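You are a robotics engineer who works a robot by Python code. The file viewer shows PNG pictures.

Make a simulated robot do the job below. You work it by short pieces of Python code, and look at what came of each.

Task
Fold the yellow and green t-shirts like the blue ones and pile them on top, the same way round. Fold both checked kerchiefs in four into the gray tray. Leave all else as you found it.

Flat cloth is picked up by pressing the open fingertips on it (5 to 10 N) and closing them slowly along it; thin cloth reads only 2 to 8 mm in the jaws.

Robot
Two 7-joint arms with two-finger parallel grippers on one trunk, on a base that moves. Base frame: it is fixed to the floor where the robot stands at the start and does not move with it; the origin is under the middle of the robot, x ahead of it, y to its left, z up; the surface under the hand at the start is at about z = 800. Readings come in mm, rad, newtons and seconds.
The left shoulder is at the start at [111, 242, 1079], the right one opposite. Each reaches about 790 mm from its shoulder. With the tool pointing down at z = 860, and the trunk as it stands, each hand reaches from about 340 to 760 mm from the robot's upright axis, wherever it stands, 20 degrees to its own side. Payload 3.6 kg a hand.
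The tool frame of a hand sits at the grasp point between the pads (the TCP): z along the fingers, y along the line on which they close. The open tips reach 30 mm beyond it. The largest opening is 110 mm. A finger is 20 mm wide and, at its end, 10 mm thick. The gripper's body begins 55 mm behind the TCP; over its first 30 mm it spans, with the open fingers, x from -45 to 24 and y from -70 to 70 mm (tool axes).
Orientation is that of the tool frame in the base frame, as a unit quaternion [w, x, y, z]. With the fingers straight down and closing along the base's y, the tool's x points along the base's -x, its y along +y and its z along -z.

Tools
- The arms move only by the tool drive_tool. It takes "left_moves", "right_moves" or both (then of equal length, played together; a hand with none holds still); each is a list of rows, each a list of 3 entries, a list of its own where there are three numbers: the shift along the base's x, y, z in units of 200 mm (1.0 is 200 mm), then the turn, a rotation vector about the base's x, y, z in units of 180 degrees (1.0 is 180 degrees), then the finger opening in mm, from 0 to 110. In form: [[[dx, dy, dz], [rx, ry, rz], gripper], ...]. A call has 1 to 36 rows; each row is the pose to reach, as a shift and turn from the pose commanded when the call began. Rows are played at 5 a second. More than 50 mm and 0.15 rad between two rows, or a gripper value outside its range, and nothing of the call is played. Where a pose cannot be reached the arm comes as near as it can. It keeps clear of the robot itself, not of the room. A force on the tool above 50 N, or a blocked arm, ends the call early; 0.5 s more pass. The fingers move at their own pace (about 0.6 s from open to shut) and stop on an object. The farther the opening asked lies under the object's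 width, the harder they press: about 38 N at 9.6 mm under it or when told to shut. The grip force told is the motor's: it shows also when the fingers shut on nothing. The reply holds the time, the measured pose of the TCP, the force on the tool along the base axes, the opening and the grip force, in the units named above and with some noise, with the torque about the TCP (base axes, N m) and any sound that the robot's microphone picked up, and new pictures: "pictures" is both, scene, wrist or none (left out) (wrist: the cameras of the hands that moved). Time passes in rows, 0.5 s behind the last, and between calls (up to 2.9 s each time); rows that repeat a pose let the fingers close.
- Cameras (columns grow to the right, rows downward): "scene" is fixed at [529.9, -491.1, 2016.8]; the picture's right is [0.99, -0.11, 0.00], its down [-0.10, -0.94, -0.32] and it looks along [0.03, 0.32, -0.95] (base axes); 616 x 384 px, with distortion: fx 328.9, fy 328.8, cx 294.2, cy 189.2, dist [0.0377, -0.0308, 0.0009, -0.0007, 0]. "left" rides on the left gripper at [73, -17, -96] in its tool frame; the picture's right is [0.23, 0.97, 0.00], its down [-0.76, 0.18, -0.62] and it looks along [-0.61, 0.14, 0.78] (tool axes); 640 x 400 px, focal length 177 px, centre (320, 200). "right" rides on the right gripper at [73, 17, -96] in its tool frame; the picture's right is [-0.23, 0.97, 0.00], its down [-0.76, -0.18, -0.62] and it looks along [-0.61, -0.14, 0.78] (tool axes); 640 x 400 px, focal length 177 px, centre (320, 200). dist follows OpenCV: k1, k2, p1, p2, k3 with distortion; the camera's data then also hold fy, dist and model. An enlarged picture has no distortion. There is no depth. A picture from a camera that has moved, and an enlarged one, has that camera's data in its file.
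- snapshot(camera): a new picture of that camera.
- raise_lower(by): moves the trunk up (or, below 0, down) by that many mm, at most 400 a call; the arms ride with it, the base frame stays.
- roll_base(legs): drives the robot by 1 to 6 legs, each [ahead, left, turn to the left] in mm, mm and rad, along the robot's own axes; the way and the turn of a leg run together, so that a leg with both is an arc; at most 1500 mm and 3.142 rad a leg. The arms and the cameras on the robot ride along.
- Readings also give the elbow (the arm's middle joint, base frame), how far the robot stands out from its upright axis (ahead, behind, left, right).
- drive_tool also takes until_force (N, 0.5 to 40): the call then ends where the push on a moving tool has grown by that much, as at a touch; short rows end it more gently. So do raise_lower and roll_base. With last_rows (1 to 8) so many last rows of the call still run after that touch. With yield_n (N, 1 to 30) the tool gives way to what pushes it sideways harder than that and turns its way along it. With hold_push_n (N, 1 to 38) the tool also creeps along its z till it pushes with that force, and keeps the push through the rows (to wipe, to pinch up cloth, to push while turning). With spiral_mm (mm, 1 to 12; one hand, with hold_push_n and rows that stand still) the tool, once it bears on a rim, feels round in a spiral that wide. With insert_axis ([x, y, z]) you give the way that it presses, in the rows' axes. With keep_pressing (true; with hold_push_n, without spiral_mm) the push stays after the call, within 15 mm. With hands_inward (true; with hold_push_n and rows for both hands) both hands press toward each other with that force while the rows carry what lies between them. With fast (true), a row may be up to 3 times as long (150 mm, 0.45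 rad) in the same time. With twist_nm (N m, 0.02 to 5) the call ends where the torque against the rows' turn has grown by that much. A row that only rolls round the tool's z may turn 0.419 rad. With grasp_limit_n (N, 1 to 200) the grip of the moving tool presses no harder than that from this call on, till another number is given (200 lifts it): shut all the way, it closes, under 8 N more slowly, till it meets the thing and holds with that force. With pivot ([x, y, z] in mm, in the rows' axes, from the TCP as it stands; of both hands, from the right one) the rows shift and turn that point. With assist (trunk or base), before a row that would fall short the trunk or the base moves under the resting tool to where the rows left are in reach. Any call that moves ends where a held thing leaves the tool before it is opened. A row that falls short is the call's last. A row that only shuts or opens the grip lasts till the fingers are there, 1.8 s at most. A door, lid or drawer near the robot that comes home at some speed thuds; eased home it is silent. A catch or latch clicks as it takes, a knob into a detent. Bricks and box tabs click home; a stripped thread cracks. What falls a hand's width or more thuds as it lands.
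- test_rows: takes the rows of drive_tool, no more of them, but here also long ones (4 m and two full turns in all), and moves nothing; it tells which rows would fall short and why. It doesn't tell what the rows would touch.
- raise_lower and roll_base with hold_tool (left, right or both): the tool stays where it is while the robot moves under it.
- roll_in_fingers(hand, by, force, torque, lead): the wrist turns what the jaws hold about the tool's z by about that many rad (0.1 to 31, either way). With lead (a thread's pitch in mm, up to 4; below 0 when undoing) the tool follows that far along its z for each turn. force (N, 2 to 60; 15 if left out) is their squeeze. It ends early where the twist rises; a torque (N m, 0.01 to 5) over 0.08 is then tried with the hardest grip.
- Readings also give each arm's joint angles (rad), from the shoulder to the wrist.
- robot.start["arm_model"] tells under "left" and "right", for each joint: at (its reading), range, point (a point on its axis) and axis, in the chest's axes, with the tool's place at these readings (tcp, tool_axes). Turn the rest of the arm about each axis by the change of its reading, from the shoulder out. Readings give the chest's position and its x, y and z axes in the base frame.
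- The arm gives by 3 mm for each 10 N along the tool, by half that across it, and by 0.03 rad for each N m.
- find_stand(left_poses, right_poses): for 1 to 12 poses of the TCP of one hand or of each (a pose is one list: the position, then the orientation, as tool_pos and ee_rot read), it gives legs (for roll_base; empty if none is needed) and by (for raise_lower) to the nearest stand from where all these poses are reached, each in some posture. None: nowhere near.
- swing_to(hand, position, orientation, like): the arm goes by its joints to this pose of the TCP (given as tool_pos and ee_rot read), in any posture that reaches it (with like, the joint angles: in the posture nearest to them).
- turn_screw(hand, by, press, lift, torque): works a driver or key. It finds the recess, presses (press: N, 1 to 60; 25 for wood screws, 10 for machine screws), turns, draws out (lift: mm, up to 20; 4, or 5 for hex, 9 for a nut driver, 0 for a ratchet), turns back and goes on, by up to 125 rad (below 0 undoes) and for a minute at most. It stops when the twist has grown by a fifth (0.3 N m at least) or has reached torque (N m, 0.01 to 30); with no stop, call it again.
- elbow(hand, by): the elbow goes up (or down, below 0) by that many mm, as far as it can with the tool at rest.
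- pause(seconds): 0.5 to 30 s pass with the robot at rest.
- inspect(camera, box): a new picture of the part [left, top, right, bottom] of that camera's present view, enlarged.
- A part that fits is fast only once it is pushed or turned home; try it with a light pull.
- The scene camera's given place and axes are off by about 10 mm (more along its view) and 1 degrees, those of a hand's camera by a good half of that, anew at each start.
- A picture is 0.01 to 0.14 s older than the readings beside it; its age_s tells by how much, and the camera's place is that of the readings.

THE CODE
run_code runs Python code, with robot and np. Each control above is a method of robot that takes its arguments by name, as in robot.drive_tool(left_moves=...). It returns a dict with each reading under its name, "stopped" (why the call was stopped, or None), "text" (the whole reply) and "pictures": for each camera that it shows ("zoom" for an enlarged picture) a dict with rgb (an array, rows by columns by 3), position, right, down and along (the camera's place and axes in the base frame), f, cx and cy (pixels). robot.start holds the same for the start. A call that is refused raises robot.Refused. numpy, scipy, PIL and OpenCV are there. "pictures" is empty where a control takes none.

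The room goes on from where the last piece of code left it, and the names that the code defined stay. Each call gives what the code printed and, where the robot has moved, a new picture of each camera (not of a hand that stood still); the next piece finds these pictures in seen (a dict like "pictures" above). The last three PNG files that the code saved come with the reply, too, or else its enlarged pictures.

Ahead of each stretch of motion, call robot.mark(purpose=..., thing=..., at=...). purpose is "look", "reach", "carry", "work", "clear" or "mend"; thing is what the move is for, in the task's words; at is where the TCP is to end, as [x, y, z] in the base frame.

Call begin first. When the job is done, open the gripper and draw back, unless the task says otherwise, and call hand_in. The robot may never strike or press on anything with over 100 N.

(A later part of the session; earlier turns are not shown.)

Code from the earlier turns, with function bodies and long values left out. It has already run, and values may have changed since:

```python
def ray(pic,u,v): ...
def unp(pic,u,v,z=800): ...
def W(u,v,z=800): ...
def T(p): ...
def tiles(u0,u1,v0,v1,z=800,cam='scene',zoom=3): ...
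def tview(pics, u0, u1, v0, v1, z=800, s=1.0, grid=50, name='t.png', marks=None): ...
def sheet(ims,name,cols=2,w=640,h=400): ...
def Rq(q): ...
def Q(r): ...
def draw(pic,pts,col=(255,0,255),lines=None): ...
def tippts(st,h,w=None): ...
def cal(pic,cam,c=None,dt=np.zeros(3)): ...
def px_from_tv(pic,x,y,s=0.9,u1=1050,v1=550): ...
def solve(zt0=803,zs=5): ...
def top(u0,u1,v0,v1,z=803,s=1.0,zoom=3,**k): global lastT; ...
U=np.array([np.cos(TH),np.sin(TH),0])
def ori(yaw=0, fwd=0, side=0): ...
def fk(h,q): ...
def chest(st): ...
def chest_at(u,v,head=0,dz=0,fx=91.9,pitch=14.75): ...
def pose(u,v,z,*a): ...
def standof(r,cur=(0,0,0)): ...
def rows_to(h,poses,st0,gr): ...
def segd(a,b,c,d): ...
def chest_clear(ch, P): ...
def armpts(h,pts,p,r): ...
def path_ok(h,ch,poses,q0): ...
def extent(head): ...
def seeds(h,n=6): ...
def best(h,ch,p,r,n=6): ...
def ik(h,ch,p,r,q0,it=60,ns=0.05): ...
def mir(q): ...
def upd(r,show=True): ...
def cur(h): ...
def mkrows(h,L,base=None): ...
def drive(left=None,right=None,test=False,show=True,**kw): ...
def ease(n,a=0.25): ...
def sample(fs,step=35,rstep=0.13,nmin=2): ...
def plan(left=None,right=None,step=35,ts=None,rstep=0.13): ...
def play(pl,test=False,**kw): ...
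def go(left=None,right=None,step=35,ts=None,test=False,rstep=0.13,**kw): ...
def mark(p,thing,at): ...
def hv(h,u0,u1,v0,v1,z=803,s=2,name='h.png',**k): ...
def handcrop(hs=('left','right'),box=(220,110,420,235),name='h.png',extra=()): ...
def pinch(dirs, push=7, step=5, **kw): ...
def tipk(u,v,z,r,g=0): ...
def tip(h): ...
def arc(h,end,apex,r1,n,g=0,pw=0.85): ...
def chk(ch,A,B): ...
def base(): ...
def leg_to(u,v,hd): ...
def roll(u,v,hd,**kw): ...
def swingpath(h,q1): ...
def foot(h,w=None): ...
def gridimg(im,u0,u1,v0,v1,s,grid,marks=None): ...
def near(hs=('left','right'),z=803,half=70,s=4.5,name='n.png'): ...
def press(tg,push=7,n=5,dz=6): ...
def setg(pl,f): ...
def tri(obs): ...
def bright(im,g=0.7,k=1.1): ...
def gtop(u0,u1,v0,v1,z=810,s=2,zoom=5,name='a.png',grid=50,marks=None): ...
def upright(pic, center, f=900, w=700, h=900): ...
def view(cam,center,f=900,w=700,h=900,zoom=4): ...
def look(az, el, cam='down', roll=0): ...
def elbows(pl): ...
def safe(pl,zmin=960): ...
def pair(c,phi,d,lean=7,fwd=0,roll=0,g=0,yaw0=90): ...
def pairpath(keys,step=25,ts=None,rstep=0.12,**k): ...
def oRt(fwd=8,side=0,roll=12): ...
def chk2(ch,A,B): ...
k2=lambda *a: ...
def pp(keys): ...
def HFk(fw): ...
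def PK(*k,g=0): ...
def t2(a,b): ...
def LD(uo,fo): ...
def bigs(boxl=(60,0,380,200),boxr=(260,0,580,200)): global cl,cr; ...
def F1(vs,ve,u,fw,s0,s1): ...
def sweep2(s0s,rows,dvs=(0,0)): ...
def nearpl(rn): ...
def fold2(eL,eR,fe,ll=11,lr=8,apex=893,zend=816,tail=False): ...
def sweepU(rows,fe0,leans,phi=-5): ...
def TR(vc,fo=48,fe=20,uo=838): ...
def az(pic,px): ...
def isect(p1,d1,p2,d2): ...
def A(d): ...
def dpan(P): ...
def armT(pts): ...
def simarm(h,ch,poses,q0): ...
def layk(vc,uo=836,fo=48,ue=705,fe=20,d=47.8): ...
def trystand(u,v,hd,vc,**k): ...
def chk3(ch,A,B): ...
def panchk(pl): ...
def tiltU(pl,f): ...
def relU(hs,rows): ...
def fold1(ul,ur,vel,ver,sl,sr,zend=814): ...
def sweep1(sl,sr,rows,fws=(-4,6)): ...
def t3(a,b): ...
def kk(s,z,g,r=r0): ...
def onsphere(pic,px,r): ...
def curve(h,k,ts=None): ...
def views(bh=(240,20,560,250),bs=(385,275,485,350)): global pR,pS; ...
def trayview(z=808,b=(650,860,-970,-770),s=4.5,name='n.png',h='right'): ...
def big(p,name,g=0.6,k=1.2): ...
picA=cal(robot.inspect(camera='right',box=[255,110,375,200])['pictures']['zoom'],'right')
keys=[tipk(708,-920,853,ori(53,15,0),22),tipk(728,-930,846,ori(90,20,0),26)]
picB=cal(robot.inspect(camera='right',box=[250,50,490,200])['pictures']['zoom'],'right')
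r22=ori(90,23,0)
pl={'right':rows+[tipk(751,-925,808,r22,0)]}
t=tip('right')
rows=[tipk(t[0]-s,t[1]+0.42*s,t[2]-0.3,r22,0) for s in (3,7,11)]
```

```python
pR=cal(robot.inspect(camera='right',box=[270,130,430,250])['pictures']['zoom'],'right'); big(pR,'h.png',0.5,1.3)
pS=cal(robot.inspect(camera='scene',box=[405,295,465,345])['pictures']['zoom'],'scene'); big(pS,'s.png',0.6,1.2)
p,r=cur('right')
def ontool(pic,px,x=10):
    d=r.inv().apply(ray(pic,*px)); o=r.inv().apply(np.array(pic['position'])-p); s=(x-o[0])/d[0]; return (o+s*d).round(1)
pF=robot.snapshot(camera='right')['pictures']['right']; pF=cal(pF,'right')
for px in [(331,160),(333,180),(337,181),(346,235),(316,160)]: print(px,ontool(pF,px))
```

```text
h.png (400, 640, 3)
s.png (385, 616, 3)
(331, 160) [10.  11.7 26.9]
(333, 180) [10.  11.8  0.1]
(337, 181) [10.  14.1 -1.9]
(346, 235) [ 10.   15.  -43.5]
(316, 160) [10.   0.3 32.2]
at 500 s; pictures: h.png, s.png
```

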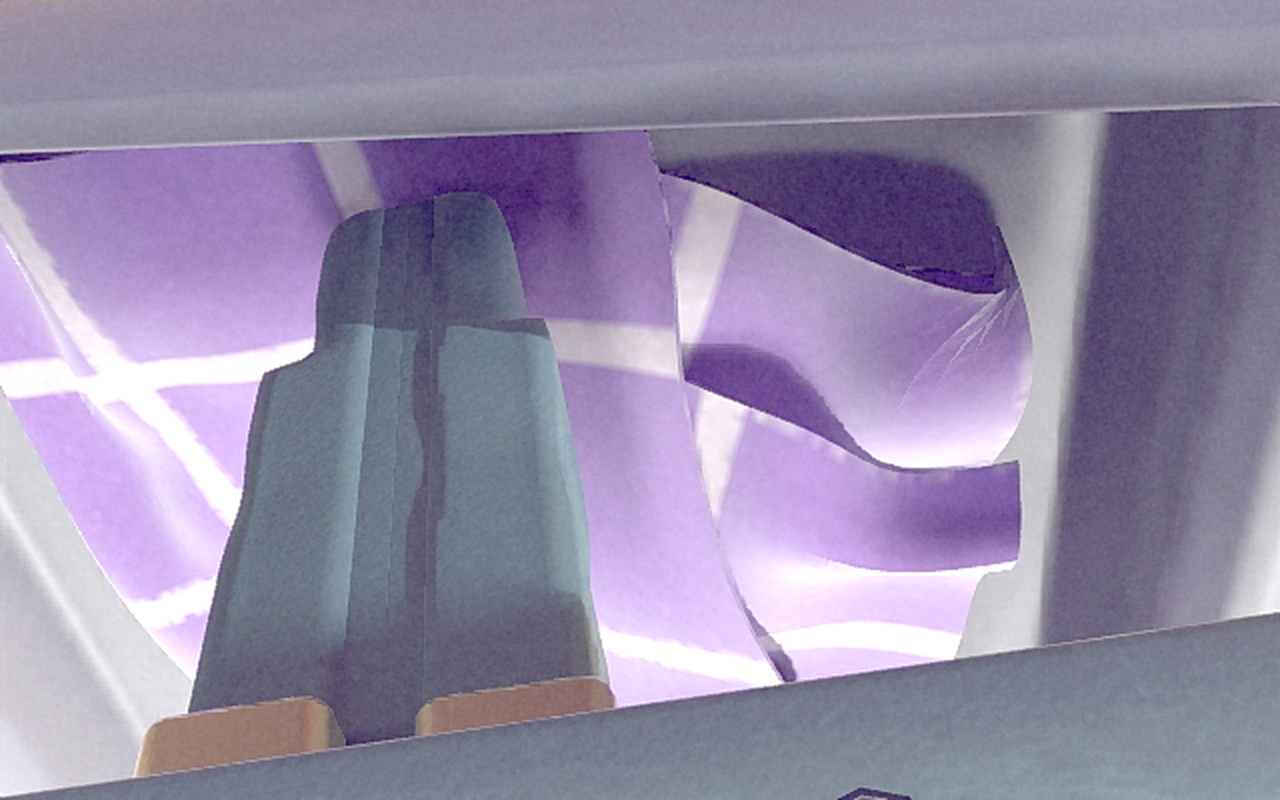

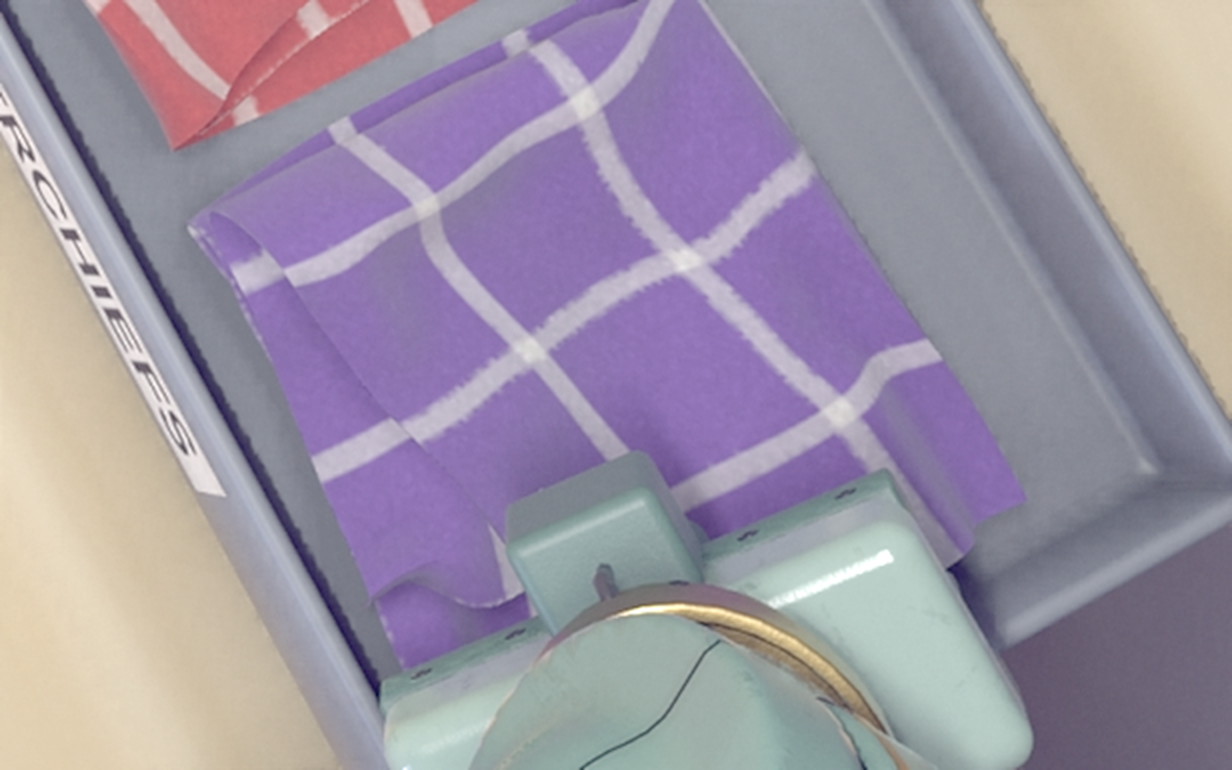

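```python
rq=ori(94,22,0)
rows=[tipk(741,-920,818,r22,0),tipk(735,-914,832,ori(91,23,0),14),tipk(720,-895,840,ori(92,22,0),26),tipk(708,-875,838,rq,30),tipk(708,-870,829,rq,30),tipk(711,-870,821,rq,30),tipk(713,-870,816,rq,30)]
pl={'right':rows}; print(safe(pl,915),panchk(pl))
mark('mend','purple kerchief',rows[-1][0])
drive(right=rows)
pR=cal(robot.inspect(camera='right',box=[270,110,430,210])['pictures']['zoom'],'right'); big(pR,'h.png',0.5,1.3)
trayview(b=(650,850,-970,-770))
```

```text
test: every row is in reach
right lowest elbow [ 350. -931.  980.] end q [ 1.44  0.26 -0.92  0.98  1.34 -1.68 -0.84]
panel 128
True True
l [ 429.8 -524.8  919.4] F [ 0.3 -0.   0.2] open 19.5 g 0.0 q [ 1.53  0.7  -1.15  2.35  2.26 -2.14  1.  ]
r [ 701.8 -869.8  843.3] F [0.3 0.1 0.2] open 30.0 g 0.1 q [ 1.44  0.26 -0.91  0.98  1.34 -1.69 -0.83]
["right joints allow a turn about the tool's z of: [4.363, -2.094]", 'stops so far: 2']
h.png (400, 640, 3)
at 502 s; pictures: scene, right, h.png, n.png
```

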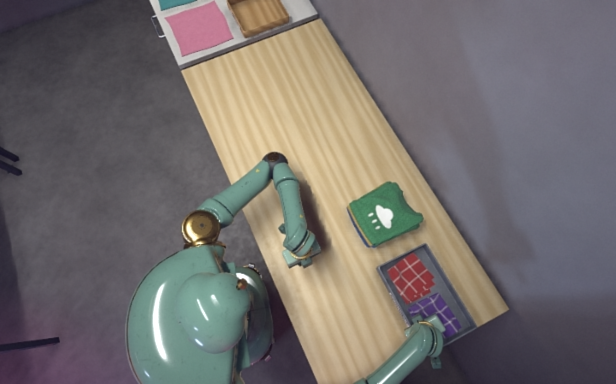

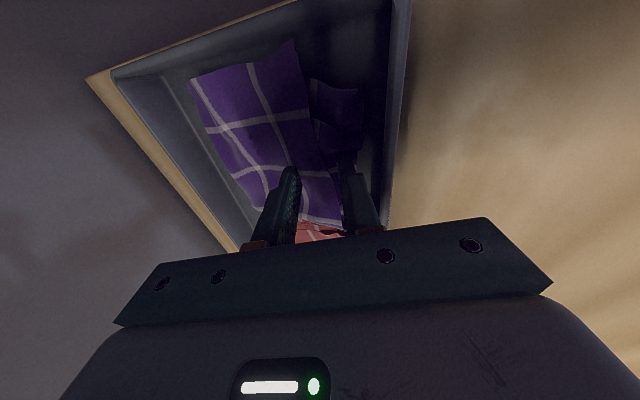

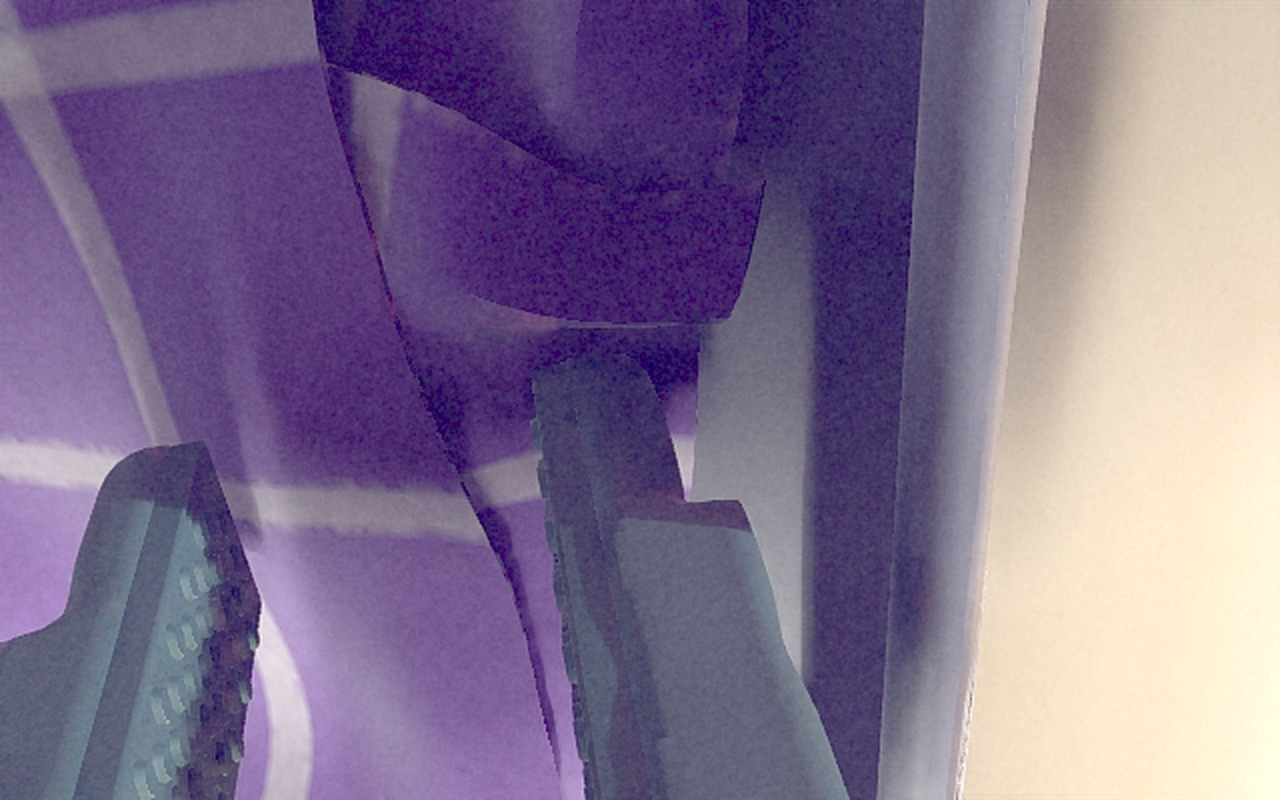

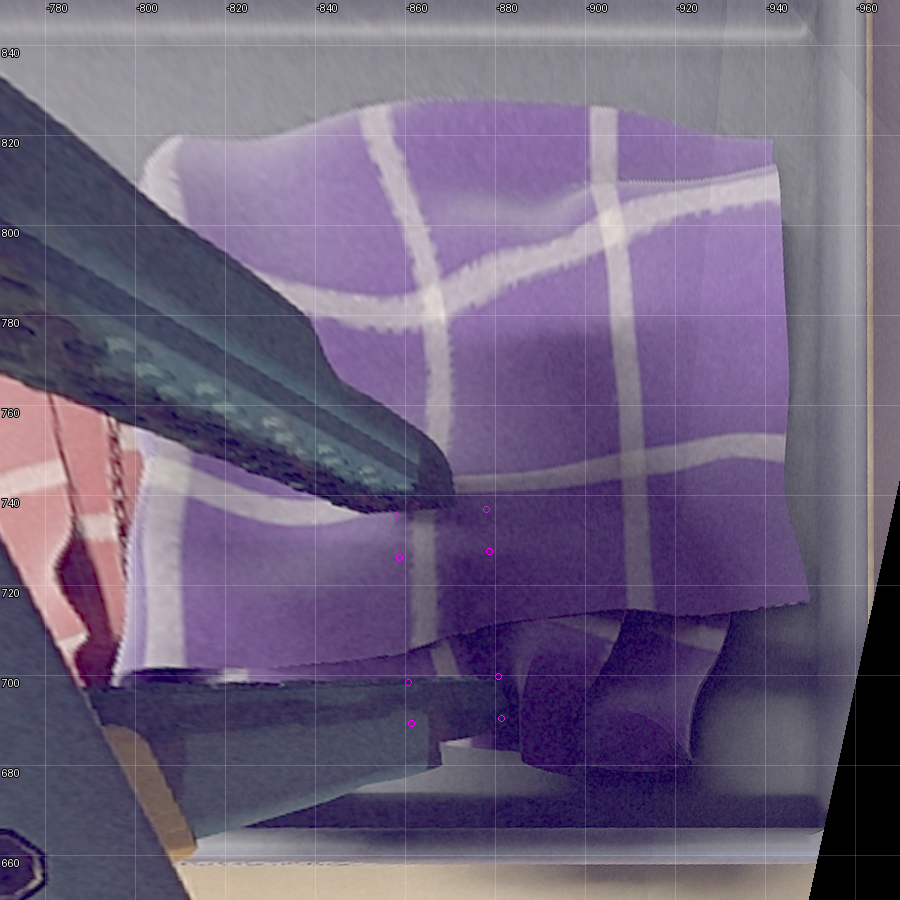

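```python
rows=[tipk(717,-869,816.5,ori(96,22,0),30),tipk(721,-868.5,816.5,ori(99,22,0),30),tipk(724.5,-868,816.5,ori(100,22,0),30)]
drive(right=rows)
pR=cal(robot.inspect(camera='right',box=[270,110,430,210])['pictures']['zoom'],'right'); big(pR,'h.png',0.5,1.3)
trayview(b=(650,850,-970,-770))
```

```text
l [ 429.7 -524.8  919.4] F [0.3 0.2 0.4] open 19.5 g 0.1 q [ 1.53  0.7  -1.15  2.35  2.26 -2.14  1.  ]
r [ 712.7 -868.5  843.9] F [ 0.1 -0.   0.3] open 30.0 g 0.1 q [ 1.46  0.22 -0.92  0.88  1.32 -1.65 -0.99]
["right joints allow a turn about the tool's z of: [4.538, -1.92]", 'stops so far: 2']
h.png (400, 640, 3)
at 503 s; pictures: scene, right, h.png, n.png
```

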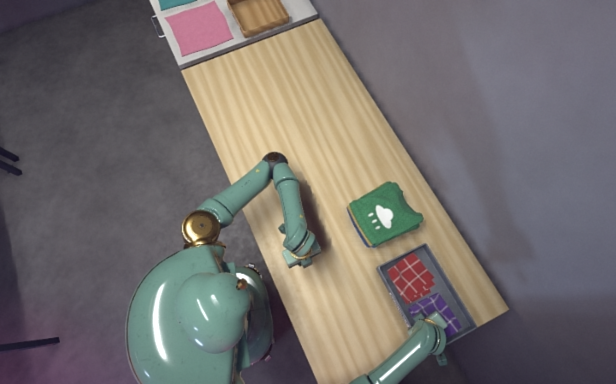

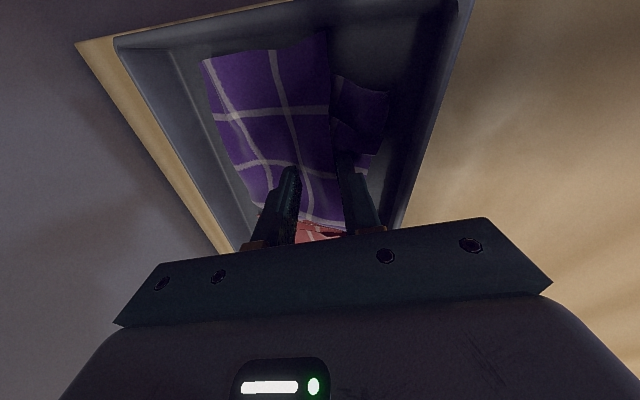

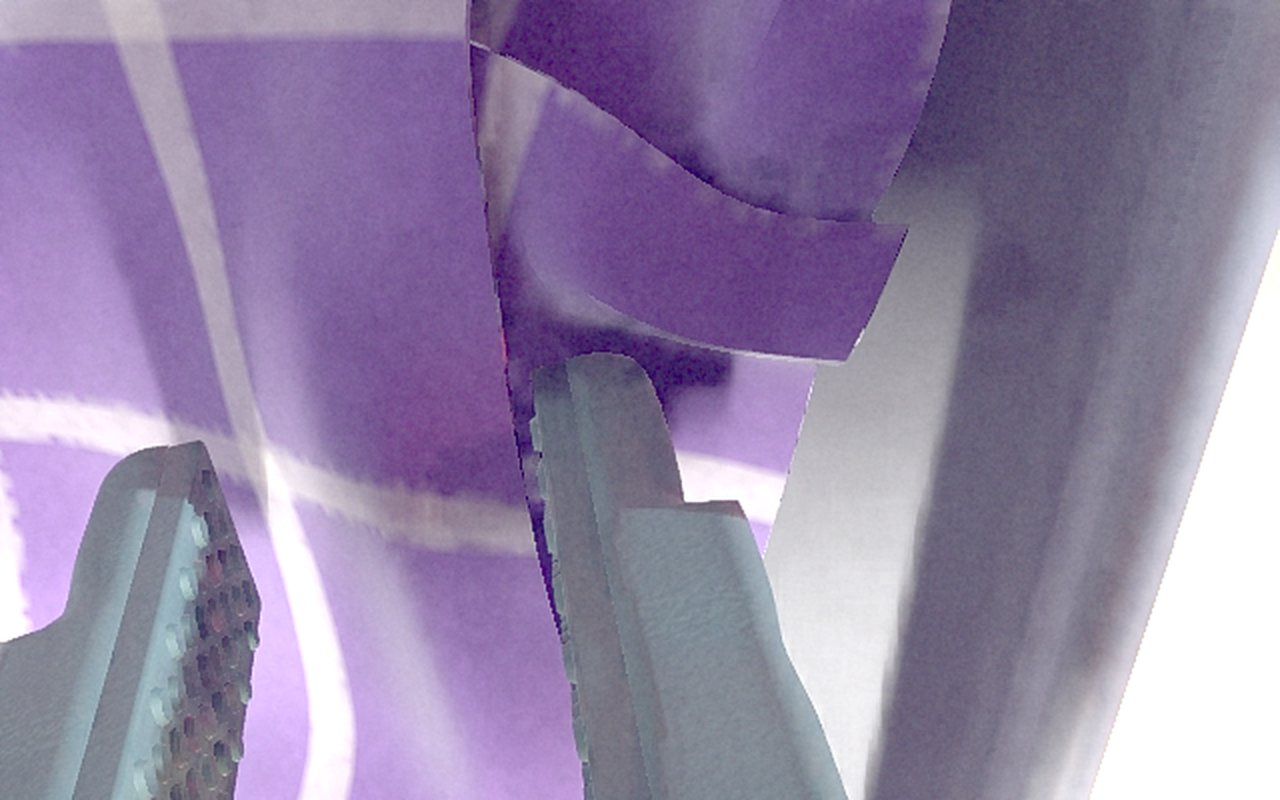

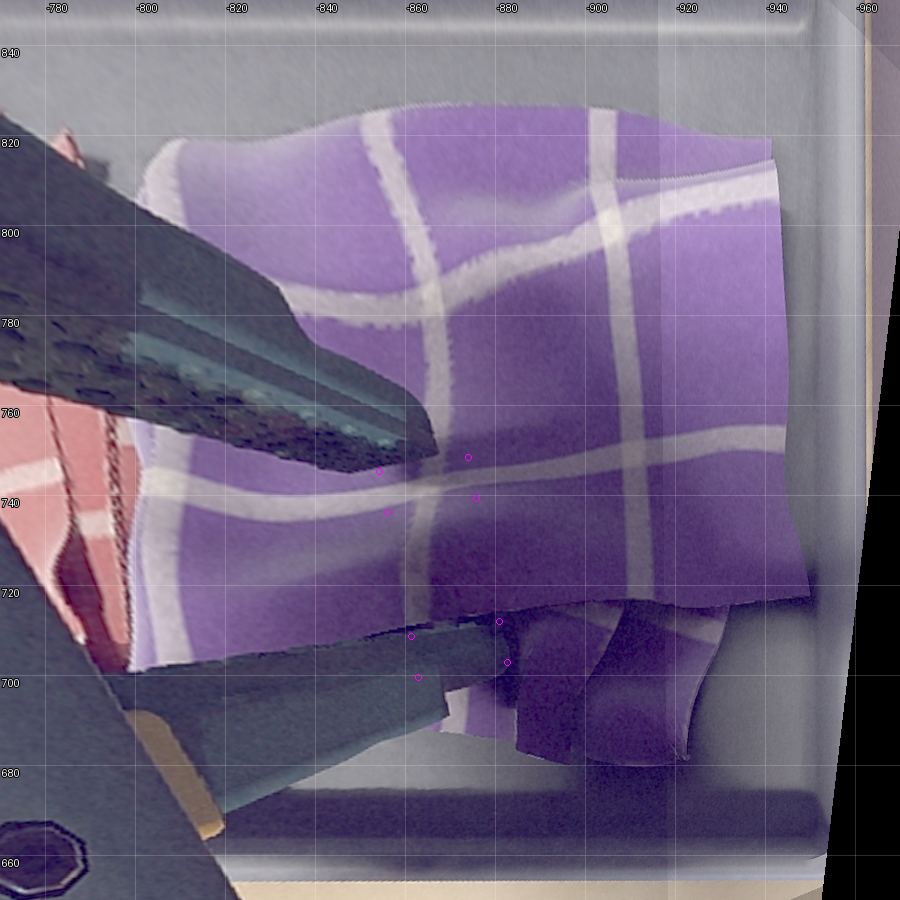

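```python
p,r=cur('right'); y=r.apply([0,1,0]); y=y*np.sign(y@U)
rows=[(p-y*(30-max(g,3))/2+U*min(2,(30-g)/5),r,g) for g in (24,18,12,6,0,0,0)]
drive(right=rows)
print(tip('right'))
pR=cal(robot.inspect(camera='right',box=[250,100,410,200])['pictures']['zoom'],'right'); big(pR,'h.png',0.5,1.3)
trayview(b=(650,850,-970,-770))
```

```text
l [ 429.7 -524.8  919.4] F [0.1 0.2 0.1] open 19.5 g 0.0 q [ 1.53  0.7  -1.15  2.35  2.26 -2.14  1.  ]
r [ 702.9 -870.6  839.4] F [ 0.5 -0.2  0.8] open 2.0 g 37.6 q [ 1.43  0.25 -0.91  0.97  1.33 -1.67 -0.95]
["right joints allow a turn about the tool's z of: [4.538, -1.92]", 'stops so far: 2']
[ 714.113 -870.694  811.579]
h.png (400, 640, 3)
at 504 s; pictures: scene, right, h.png, n.png
```

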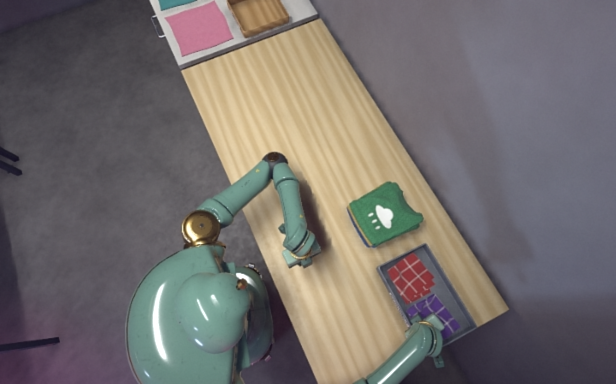

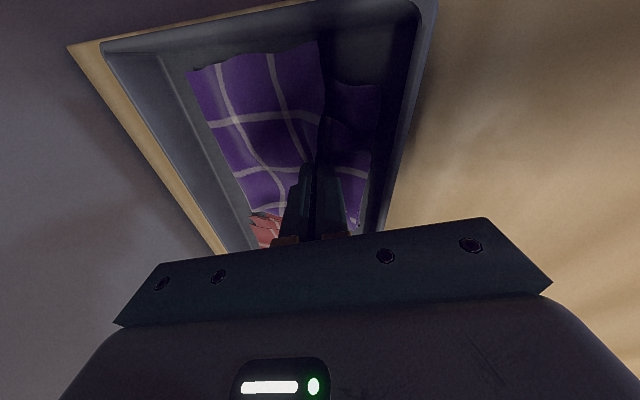

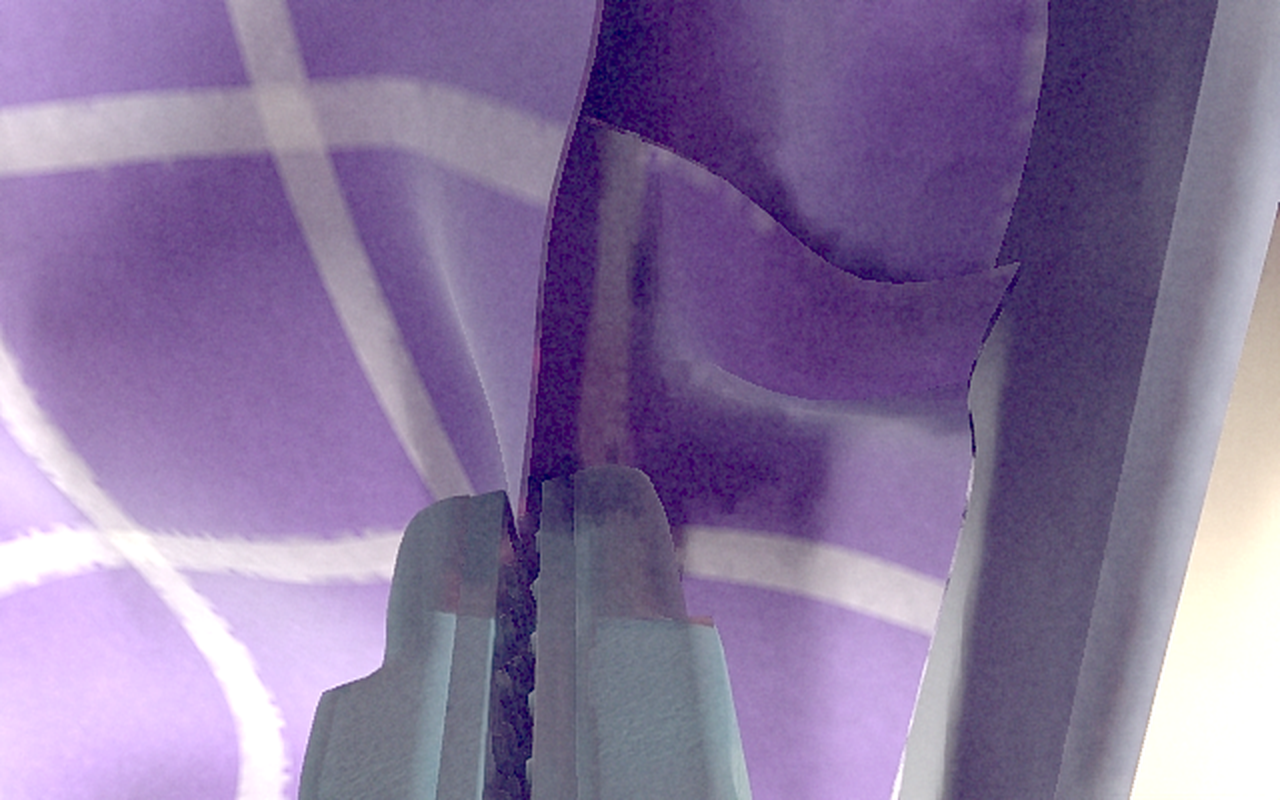

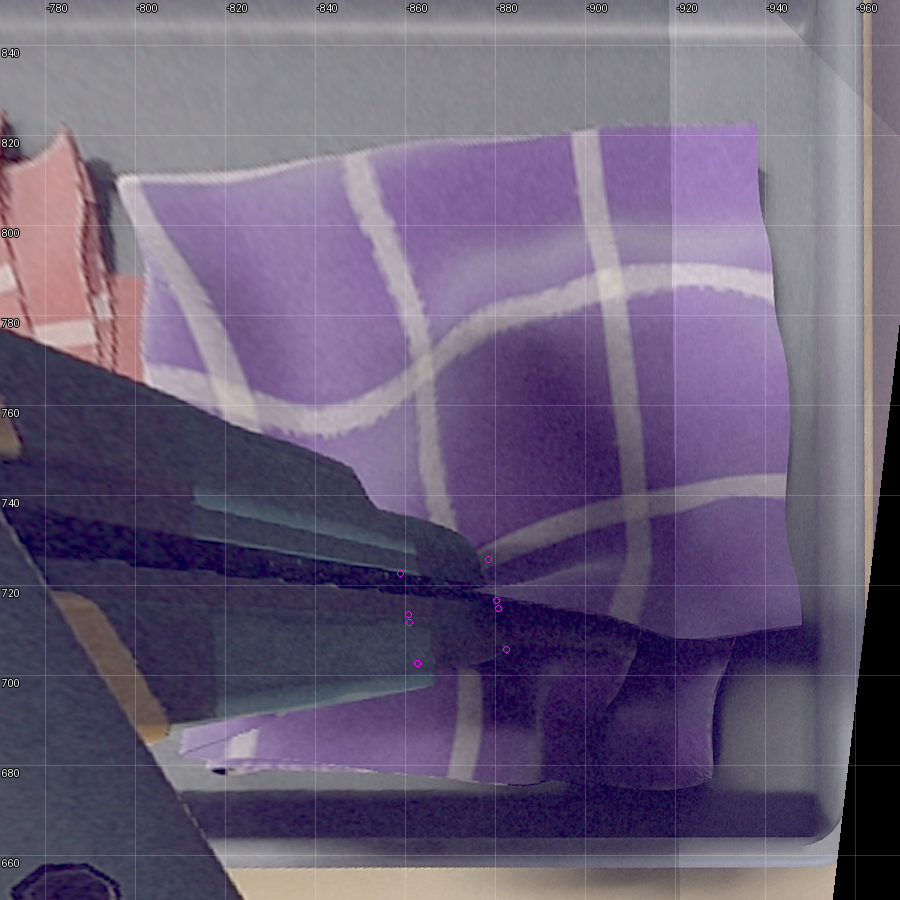

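```python
rows=[tipk(713.5,-870,816,ori(99,21,0),0),tipk(712,-865,819,ori(96,19,0),0),tipk(709.5,-859,819,ori(92,17,0),0)]
mark('mend','purple kerchief',rows[-1][0])
drive(right=rows)
pR=cal(robot.inspect(camera='right',box=[180,20,440,220])['pictures']['zoom'],'right'); big(pR,'h.png',0.5,1.3)
trayview(b=(650,850,-970,-770))
gtop(630,900,-990,-700,z=808,s=3.4,zoom=6,name='c.png',grid=20)
```

```text
l [ 429.7 -524.7  919.4] F [ 0.3 -0.1  0.4] open 19.5 g 0.0 q [ 1.53  0.7  -1.15  2.35  2.26 -2.14  1.  ]
r [ 700.6 -859.   847.6] F [ 0.6 -0.2 -0.4] open 2.0 g 38.0 q [ 1.48  0.19 -0.9   0.87  1.39 -1.78 -0.79]
["right joints allow a turn about the tool's z of: [3.84, -2.094]", 'stops so far: 2']
h.png (400, 640, 3)
at 505 s; pictures: scene, right, h.png, n.png, c.png
```

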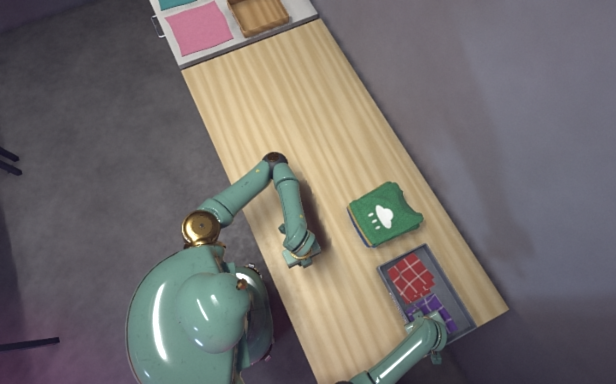

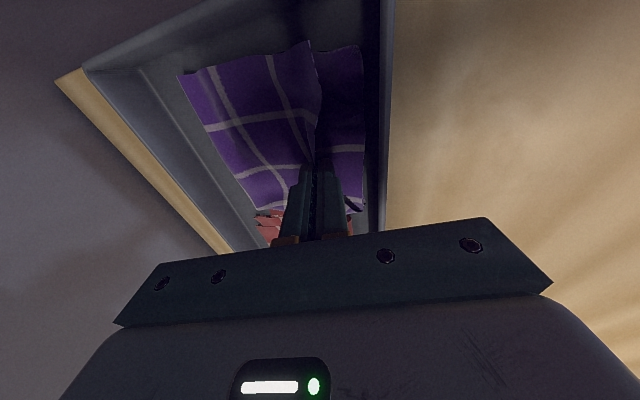

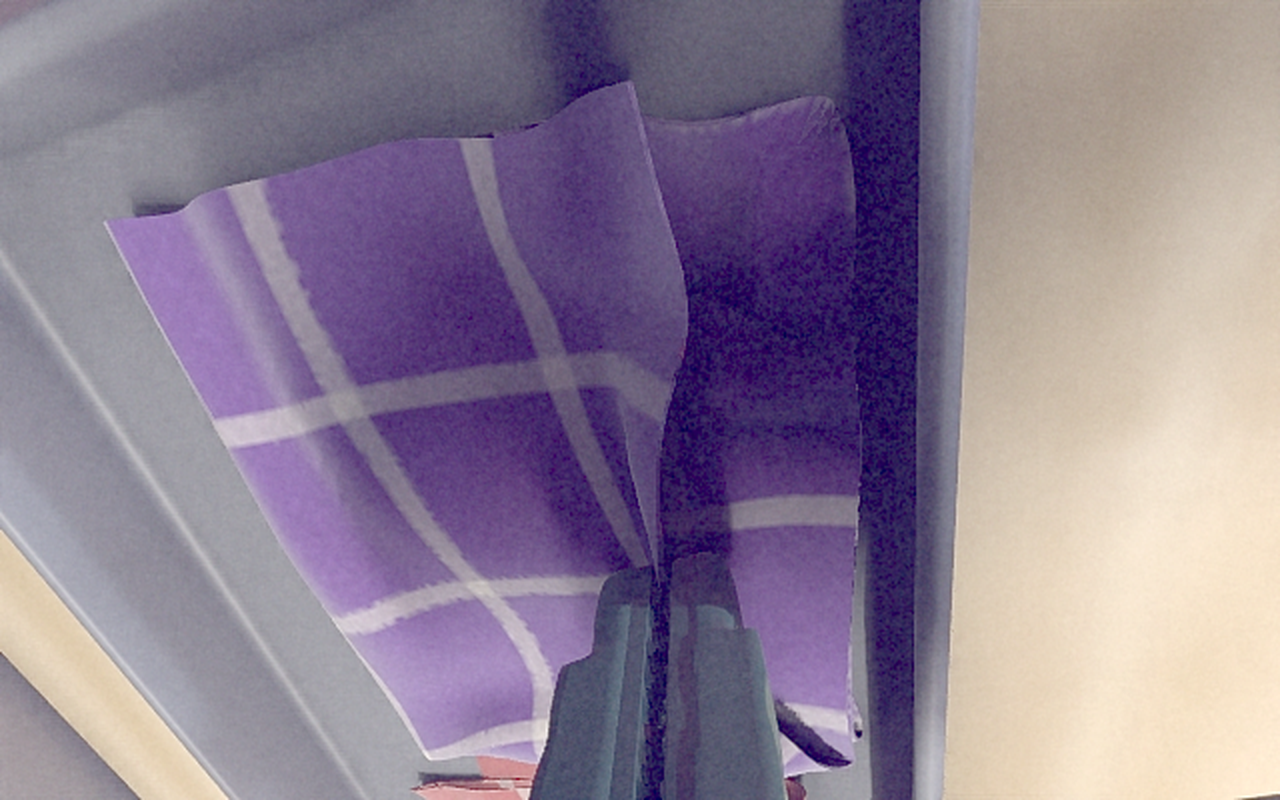

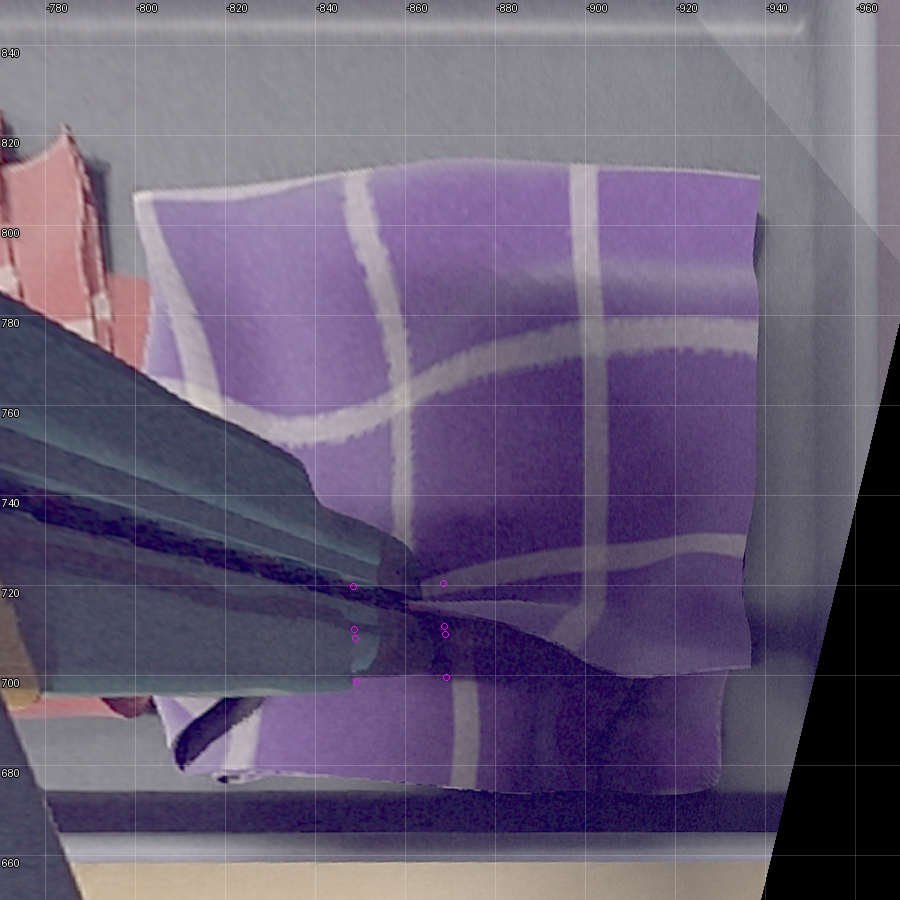

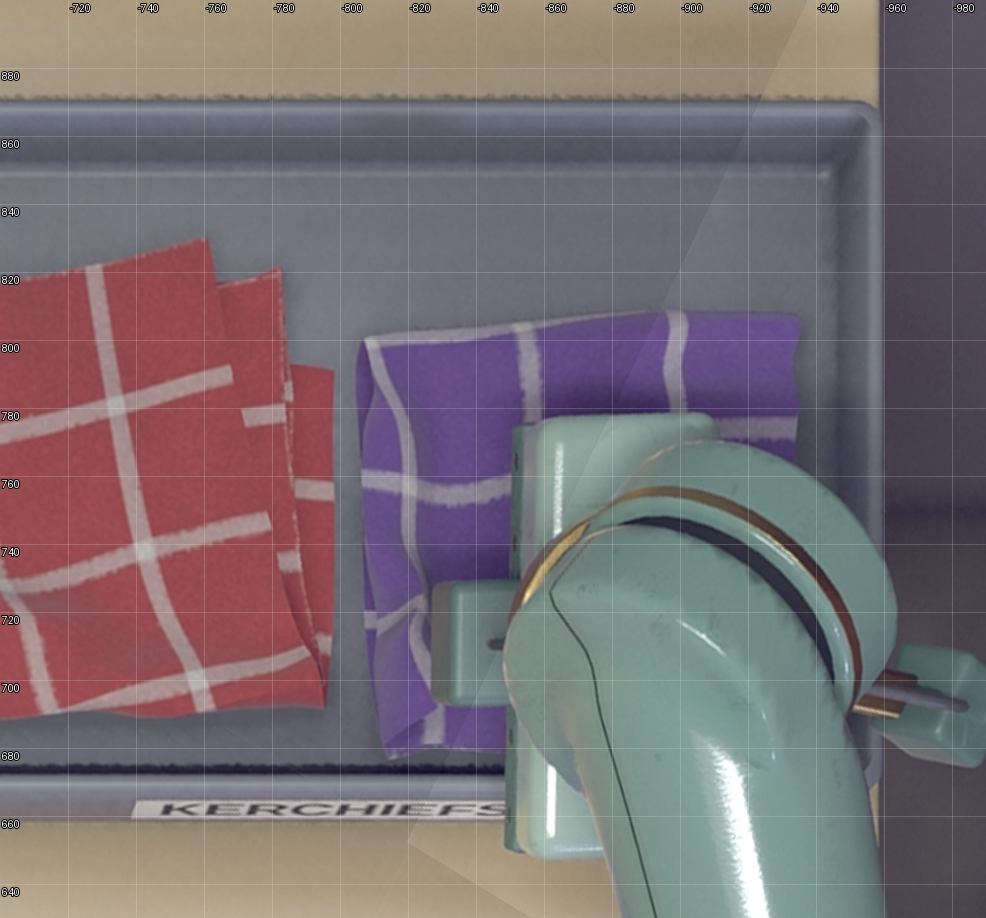

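```python
rows=[tipk(706,-856,819,ori(91,15,0),0),tipk(704.5,-855,819,ori(90,14,0),0),tipk(699,-855,820.5,ori(90,13,0),14),tipk(697,-855,824,ori(90,12,0),16),tipk(694,-855,830,ori(90,12,0),16),tipk(691,-855,839,ori(90,12,0),16),tipk(691,-854,852,ori(91,13,0),16),tipk(700,-848,868,ori(95,16,0),18)]
pl={'right':rows}; print(safe(pl,915),panchk(pl))
mark('clear','purple kerchief',rows[-1][0])
drive(right=rows)
pR=cal(robot.inspect(camera='right',box=[200,20,440,200])['pictures']['zoom'],'right'); big(pR,'h.png',0.5,1.3)
trayview(b=(650,850,-970,-770))
gtop(630,900,-990,-620,z=808,s=3,zoom=6,name='c.png',grid=20)
```

```text
test: every row is in reach
right lowest elbow [ 366. -906.  996.] end q [ 1.54  0.19 -0.88  0.95  1.5  -1.97 -0.7 ]
panel 155
True True
l [ 429.7 -524.5  919.4] F [0.3 0.1 0.2] open 19.5 g 0.0 q [ 1.53  0.7  -1.15  2.35  2.26 -2.14  1.  ]
r [ 691.5 -847.6  897.2] F [ 0.3 -0.2  0.2] open 17.0 g 0.2 q [ 1.54  0.19 -0.87  0.94  1.5  -1.98 -0.7 ]
["right joints allow a turn about the tool's z of: [3.665, -2.269]", 'stops so far: 2']
h.png (400, 640, 3)
at 507 s; pictures: scene, right, h.png, n.png, c.png
```

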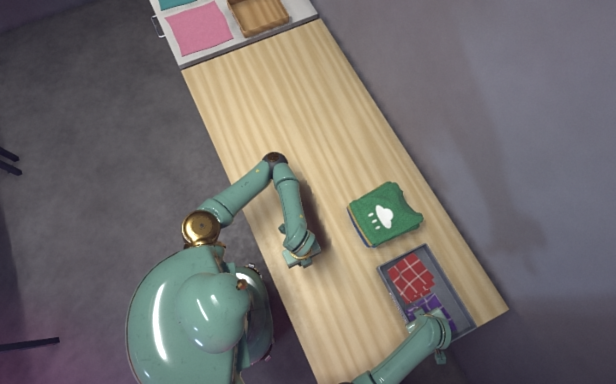

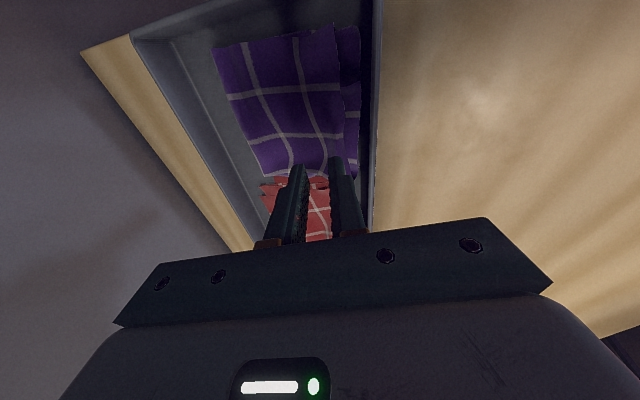

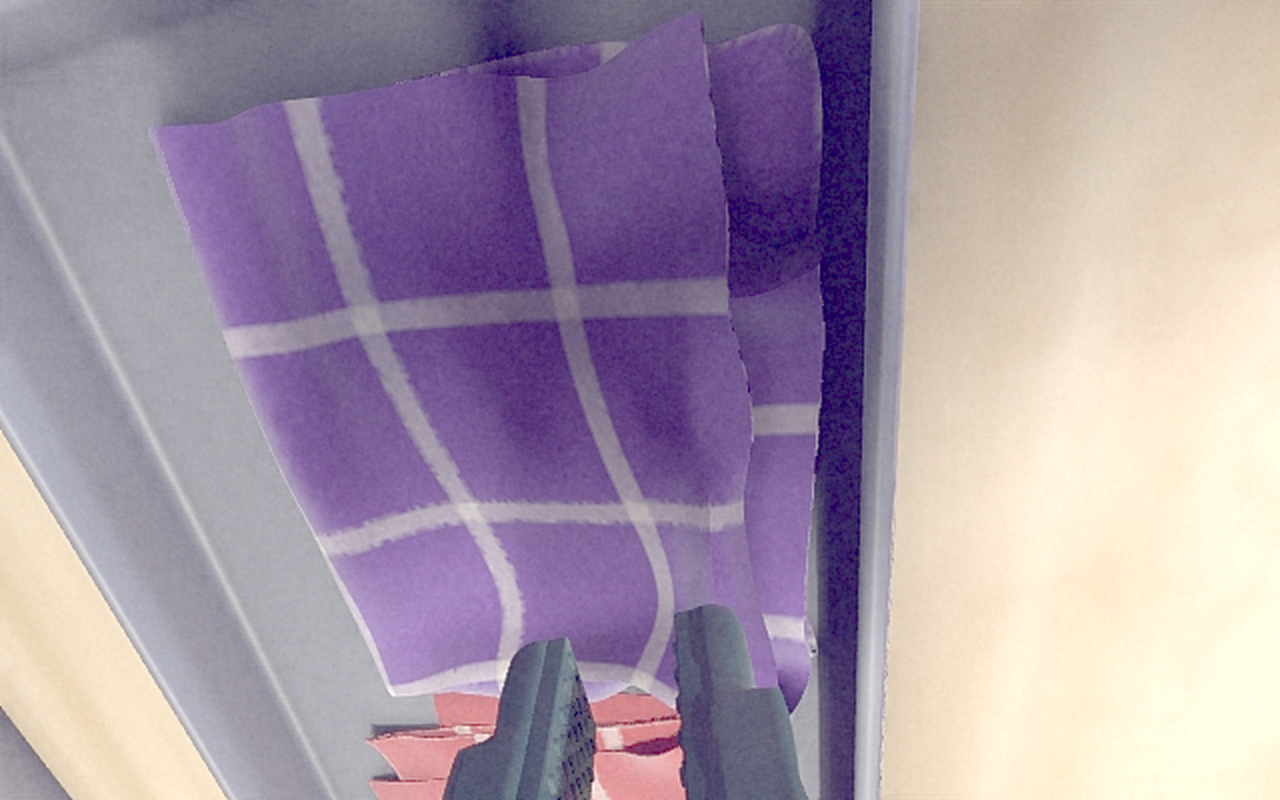

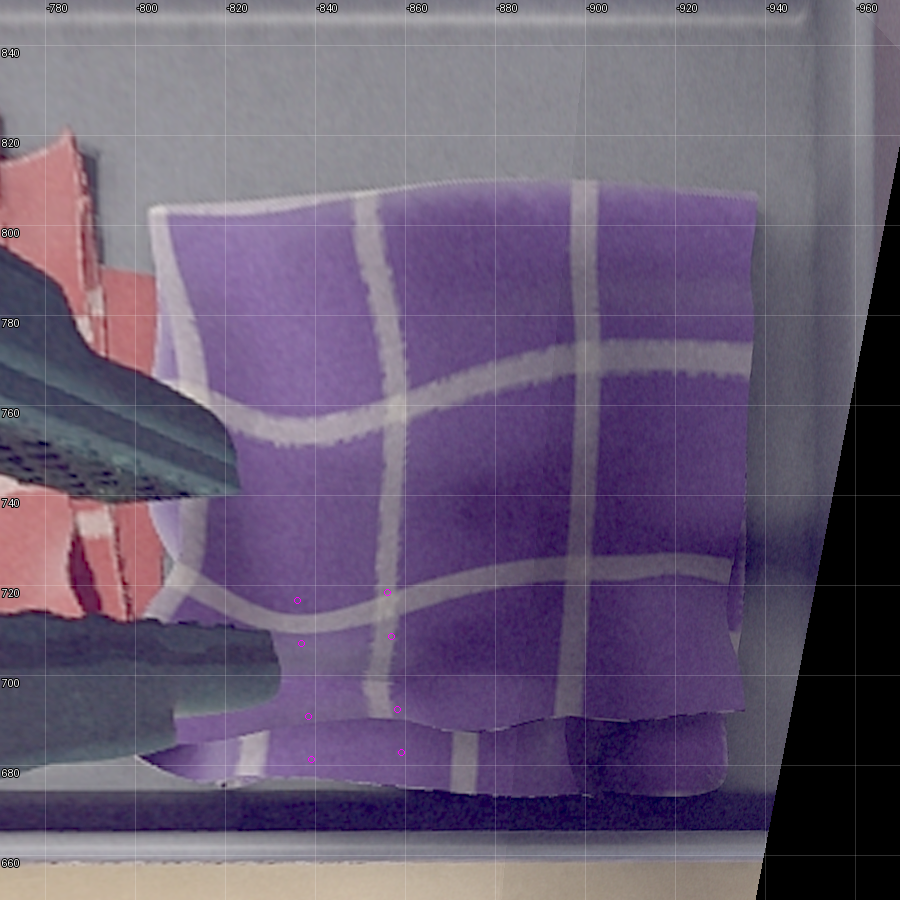

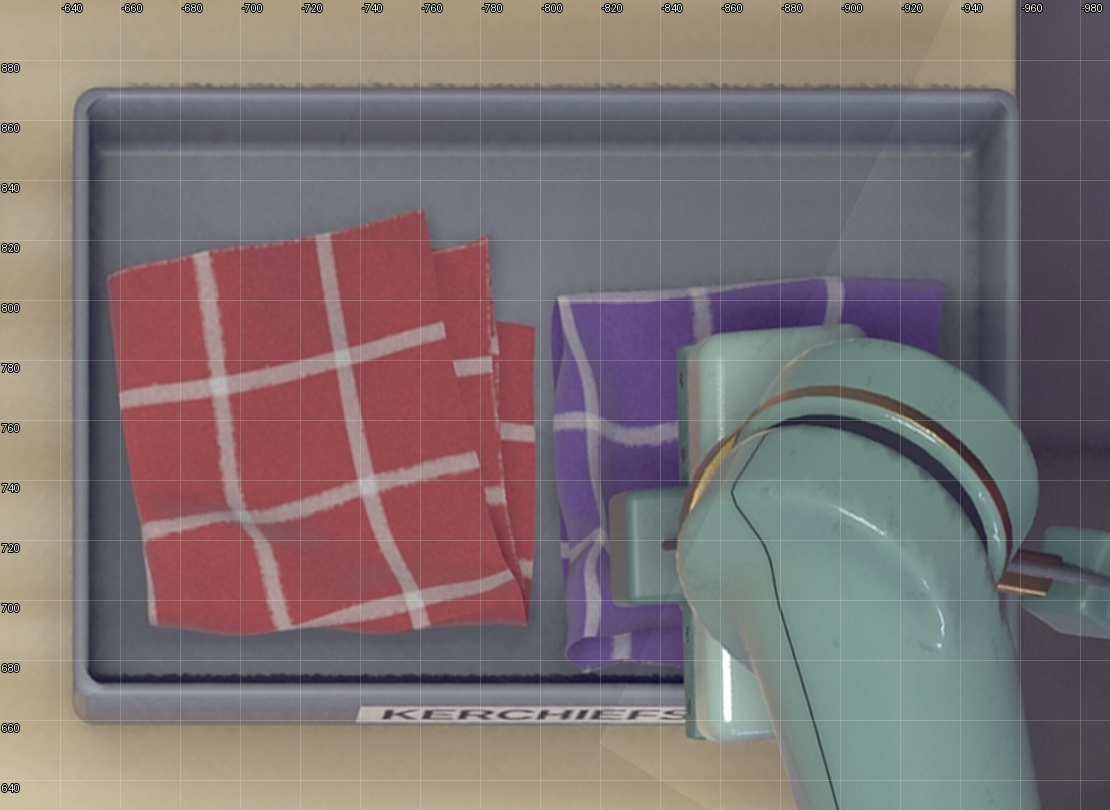

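```python
def oriL(yaw,L,a=None):
    a=np.radians(yaw-180 if a is None else a); return ori(yaw,L*np.cos(a),L*np.sin(a))
for L in (36,40,44):
    keys=[tipk(765,-795,872,ori(140,28,3),22),tipk(818,-752,845,oriL(190,L),24),tipk(826,-750,810,oriL(190,L),24),tipk(806,-778,822,oriL(178,L-4),24)]
    pl=plan(right=keys,step=30)
    print(L,len(pl['right']),safe(pl,915),panchk(pl))
gtop(760,860,-820,-700,z=806,s=8,zoom=6,name='c.png',grid=10)
```

```text
test: right hand would fall short: row 15, 16, 17, 18, 19, 20 (row 15: the arm is stretched; short by 12.0 mm and 0.122 rad; the last pose is in reach with the trunk moved by -150.0 mm; with assist the robot looks for a place from which the rows are in reach)
right lowest elbow [ 368. -911. 1011.] end q [ 1.68 -0.26 -1.23  0.06  1.37 -1.05 -2.69]
panel 162
36 20 False True
test: right hand would fall short: row 17, 18, 19, 20 (row 17: the arm is stretched; short by 15.0 mm and 0.052 rad; another posture of the arm reaches the last pose; with assist the robot looks for a place from which the rows are in reach)
right lowest elbow [ 368. -911. 1011.] end q [ 1.68 -0.19 -1.47  0.19  1.52 -0.98 -2.62]
panel 162
40 21 False True
test: right hand would fall short: row 18 (row 18: the arm is stretched; short by 11.0 mm and 0.017 rad; another posture of the arm reaches the last pose; with assist the robot looks for a place from which the rows are in reach)
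right lowest elbow [ 368. -911. 1011.] end q [ 1.66 -0.26 -1.18  0.06  1.24 -0.89 -2.72]
panel 162
44 21 False True
at 507 s; pictures: scene, c.png
```

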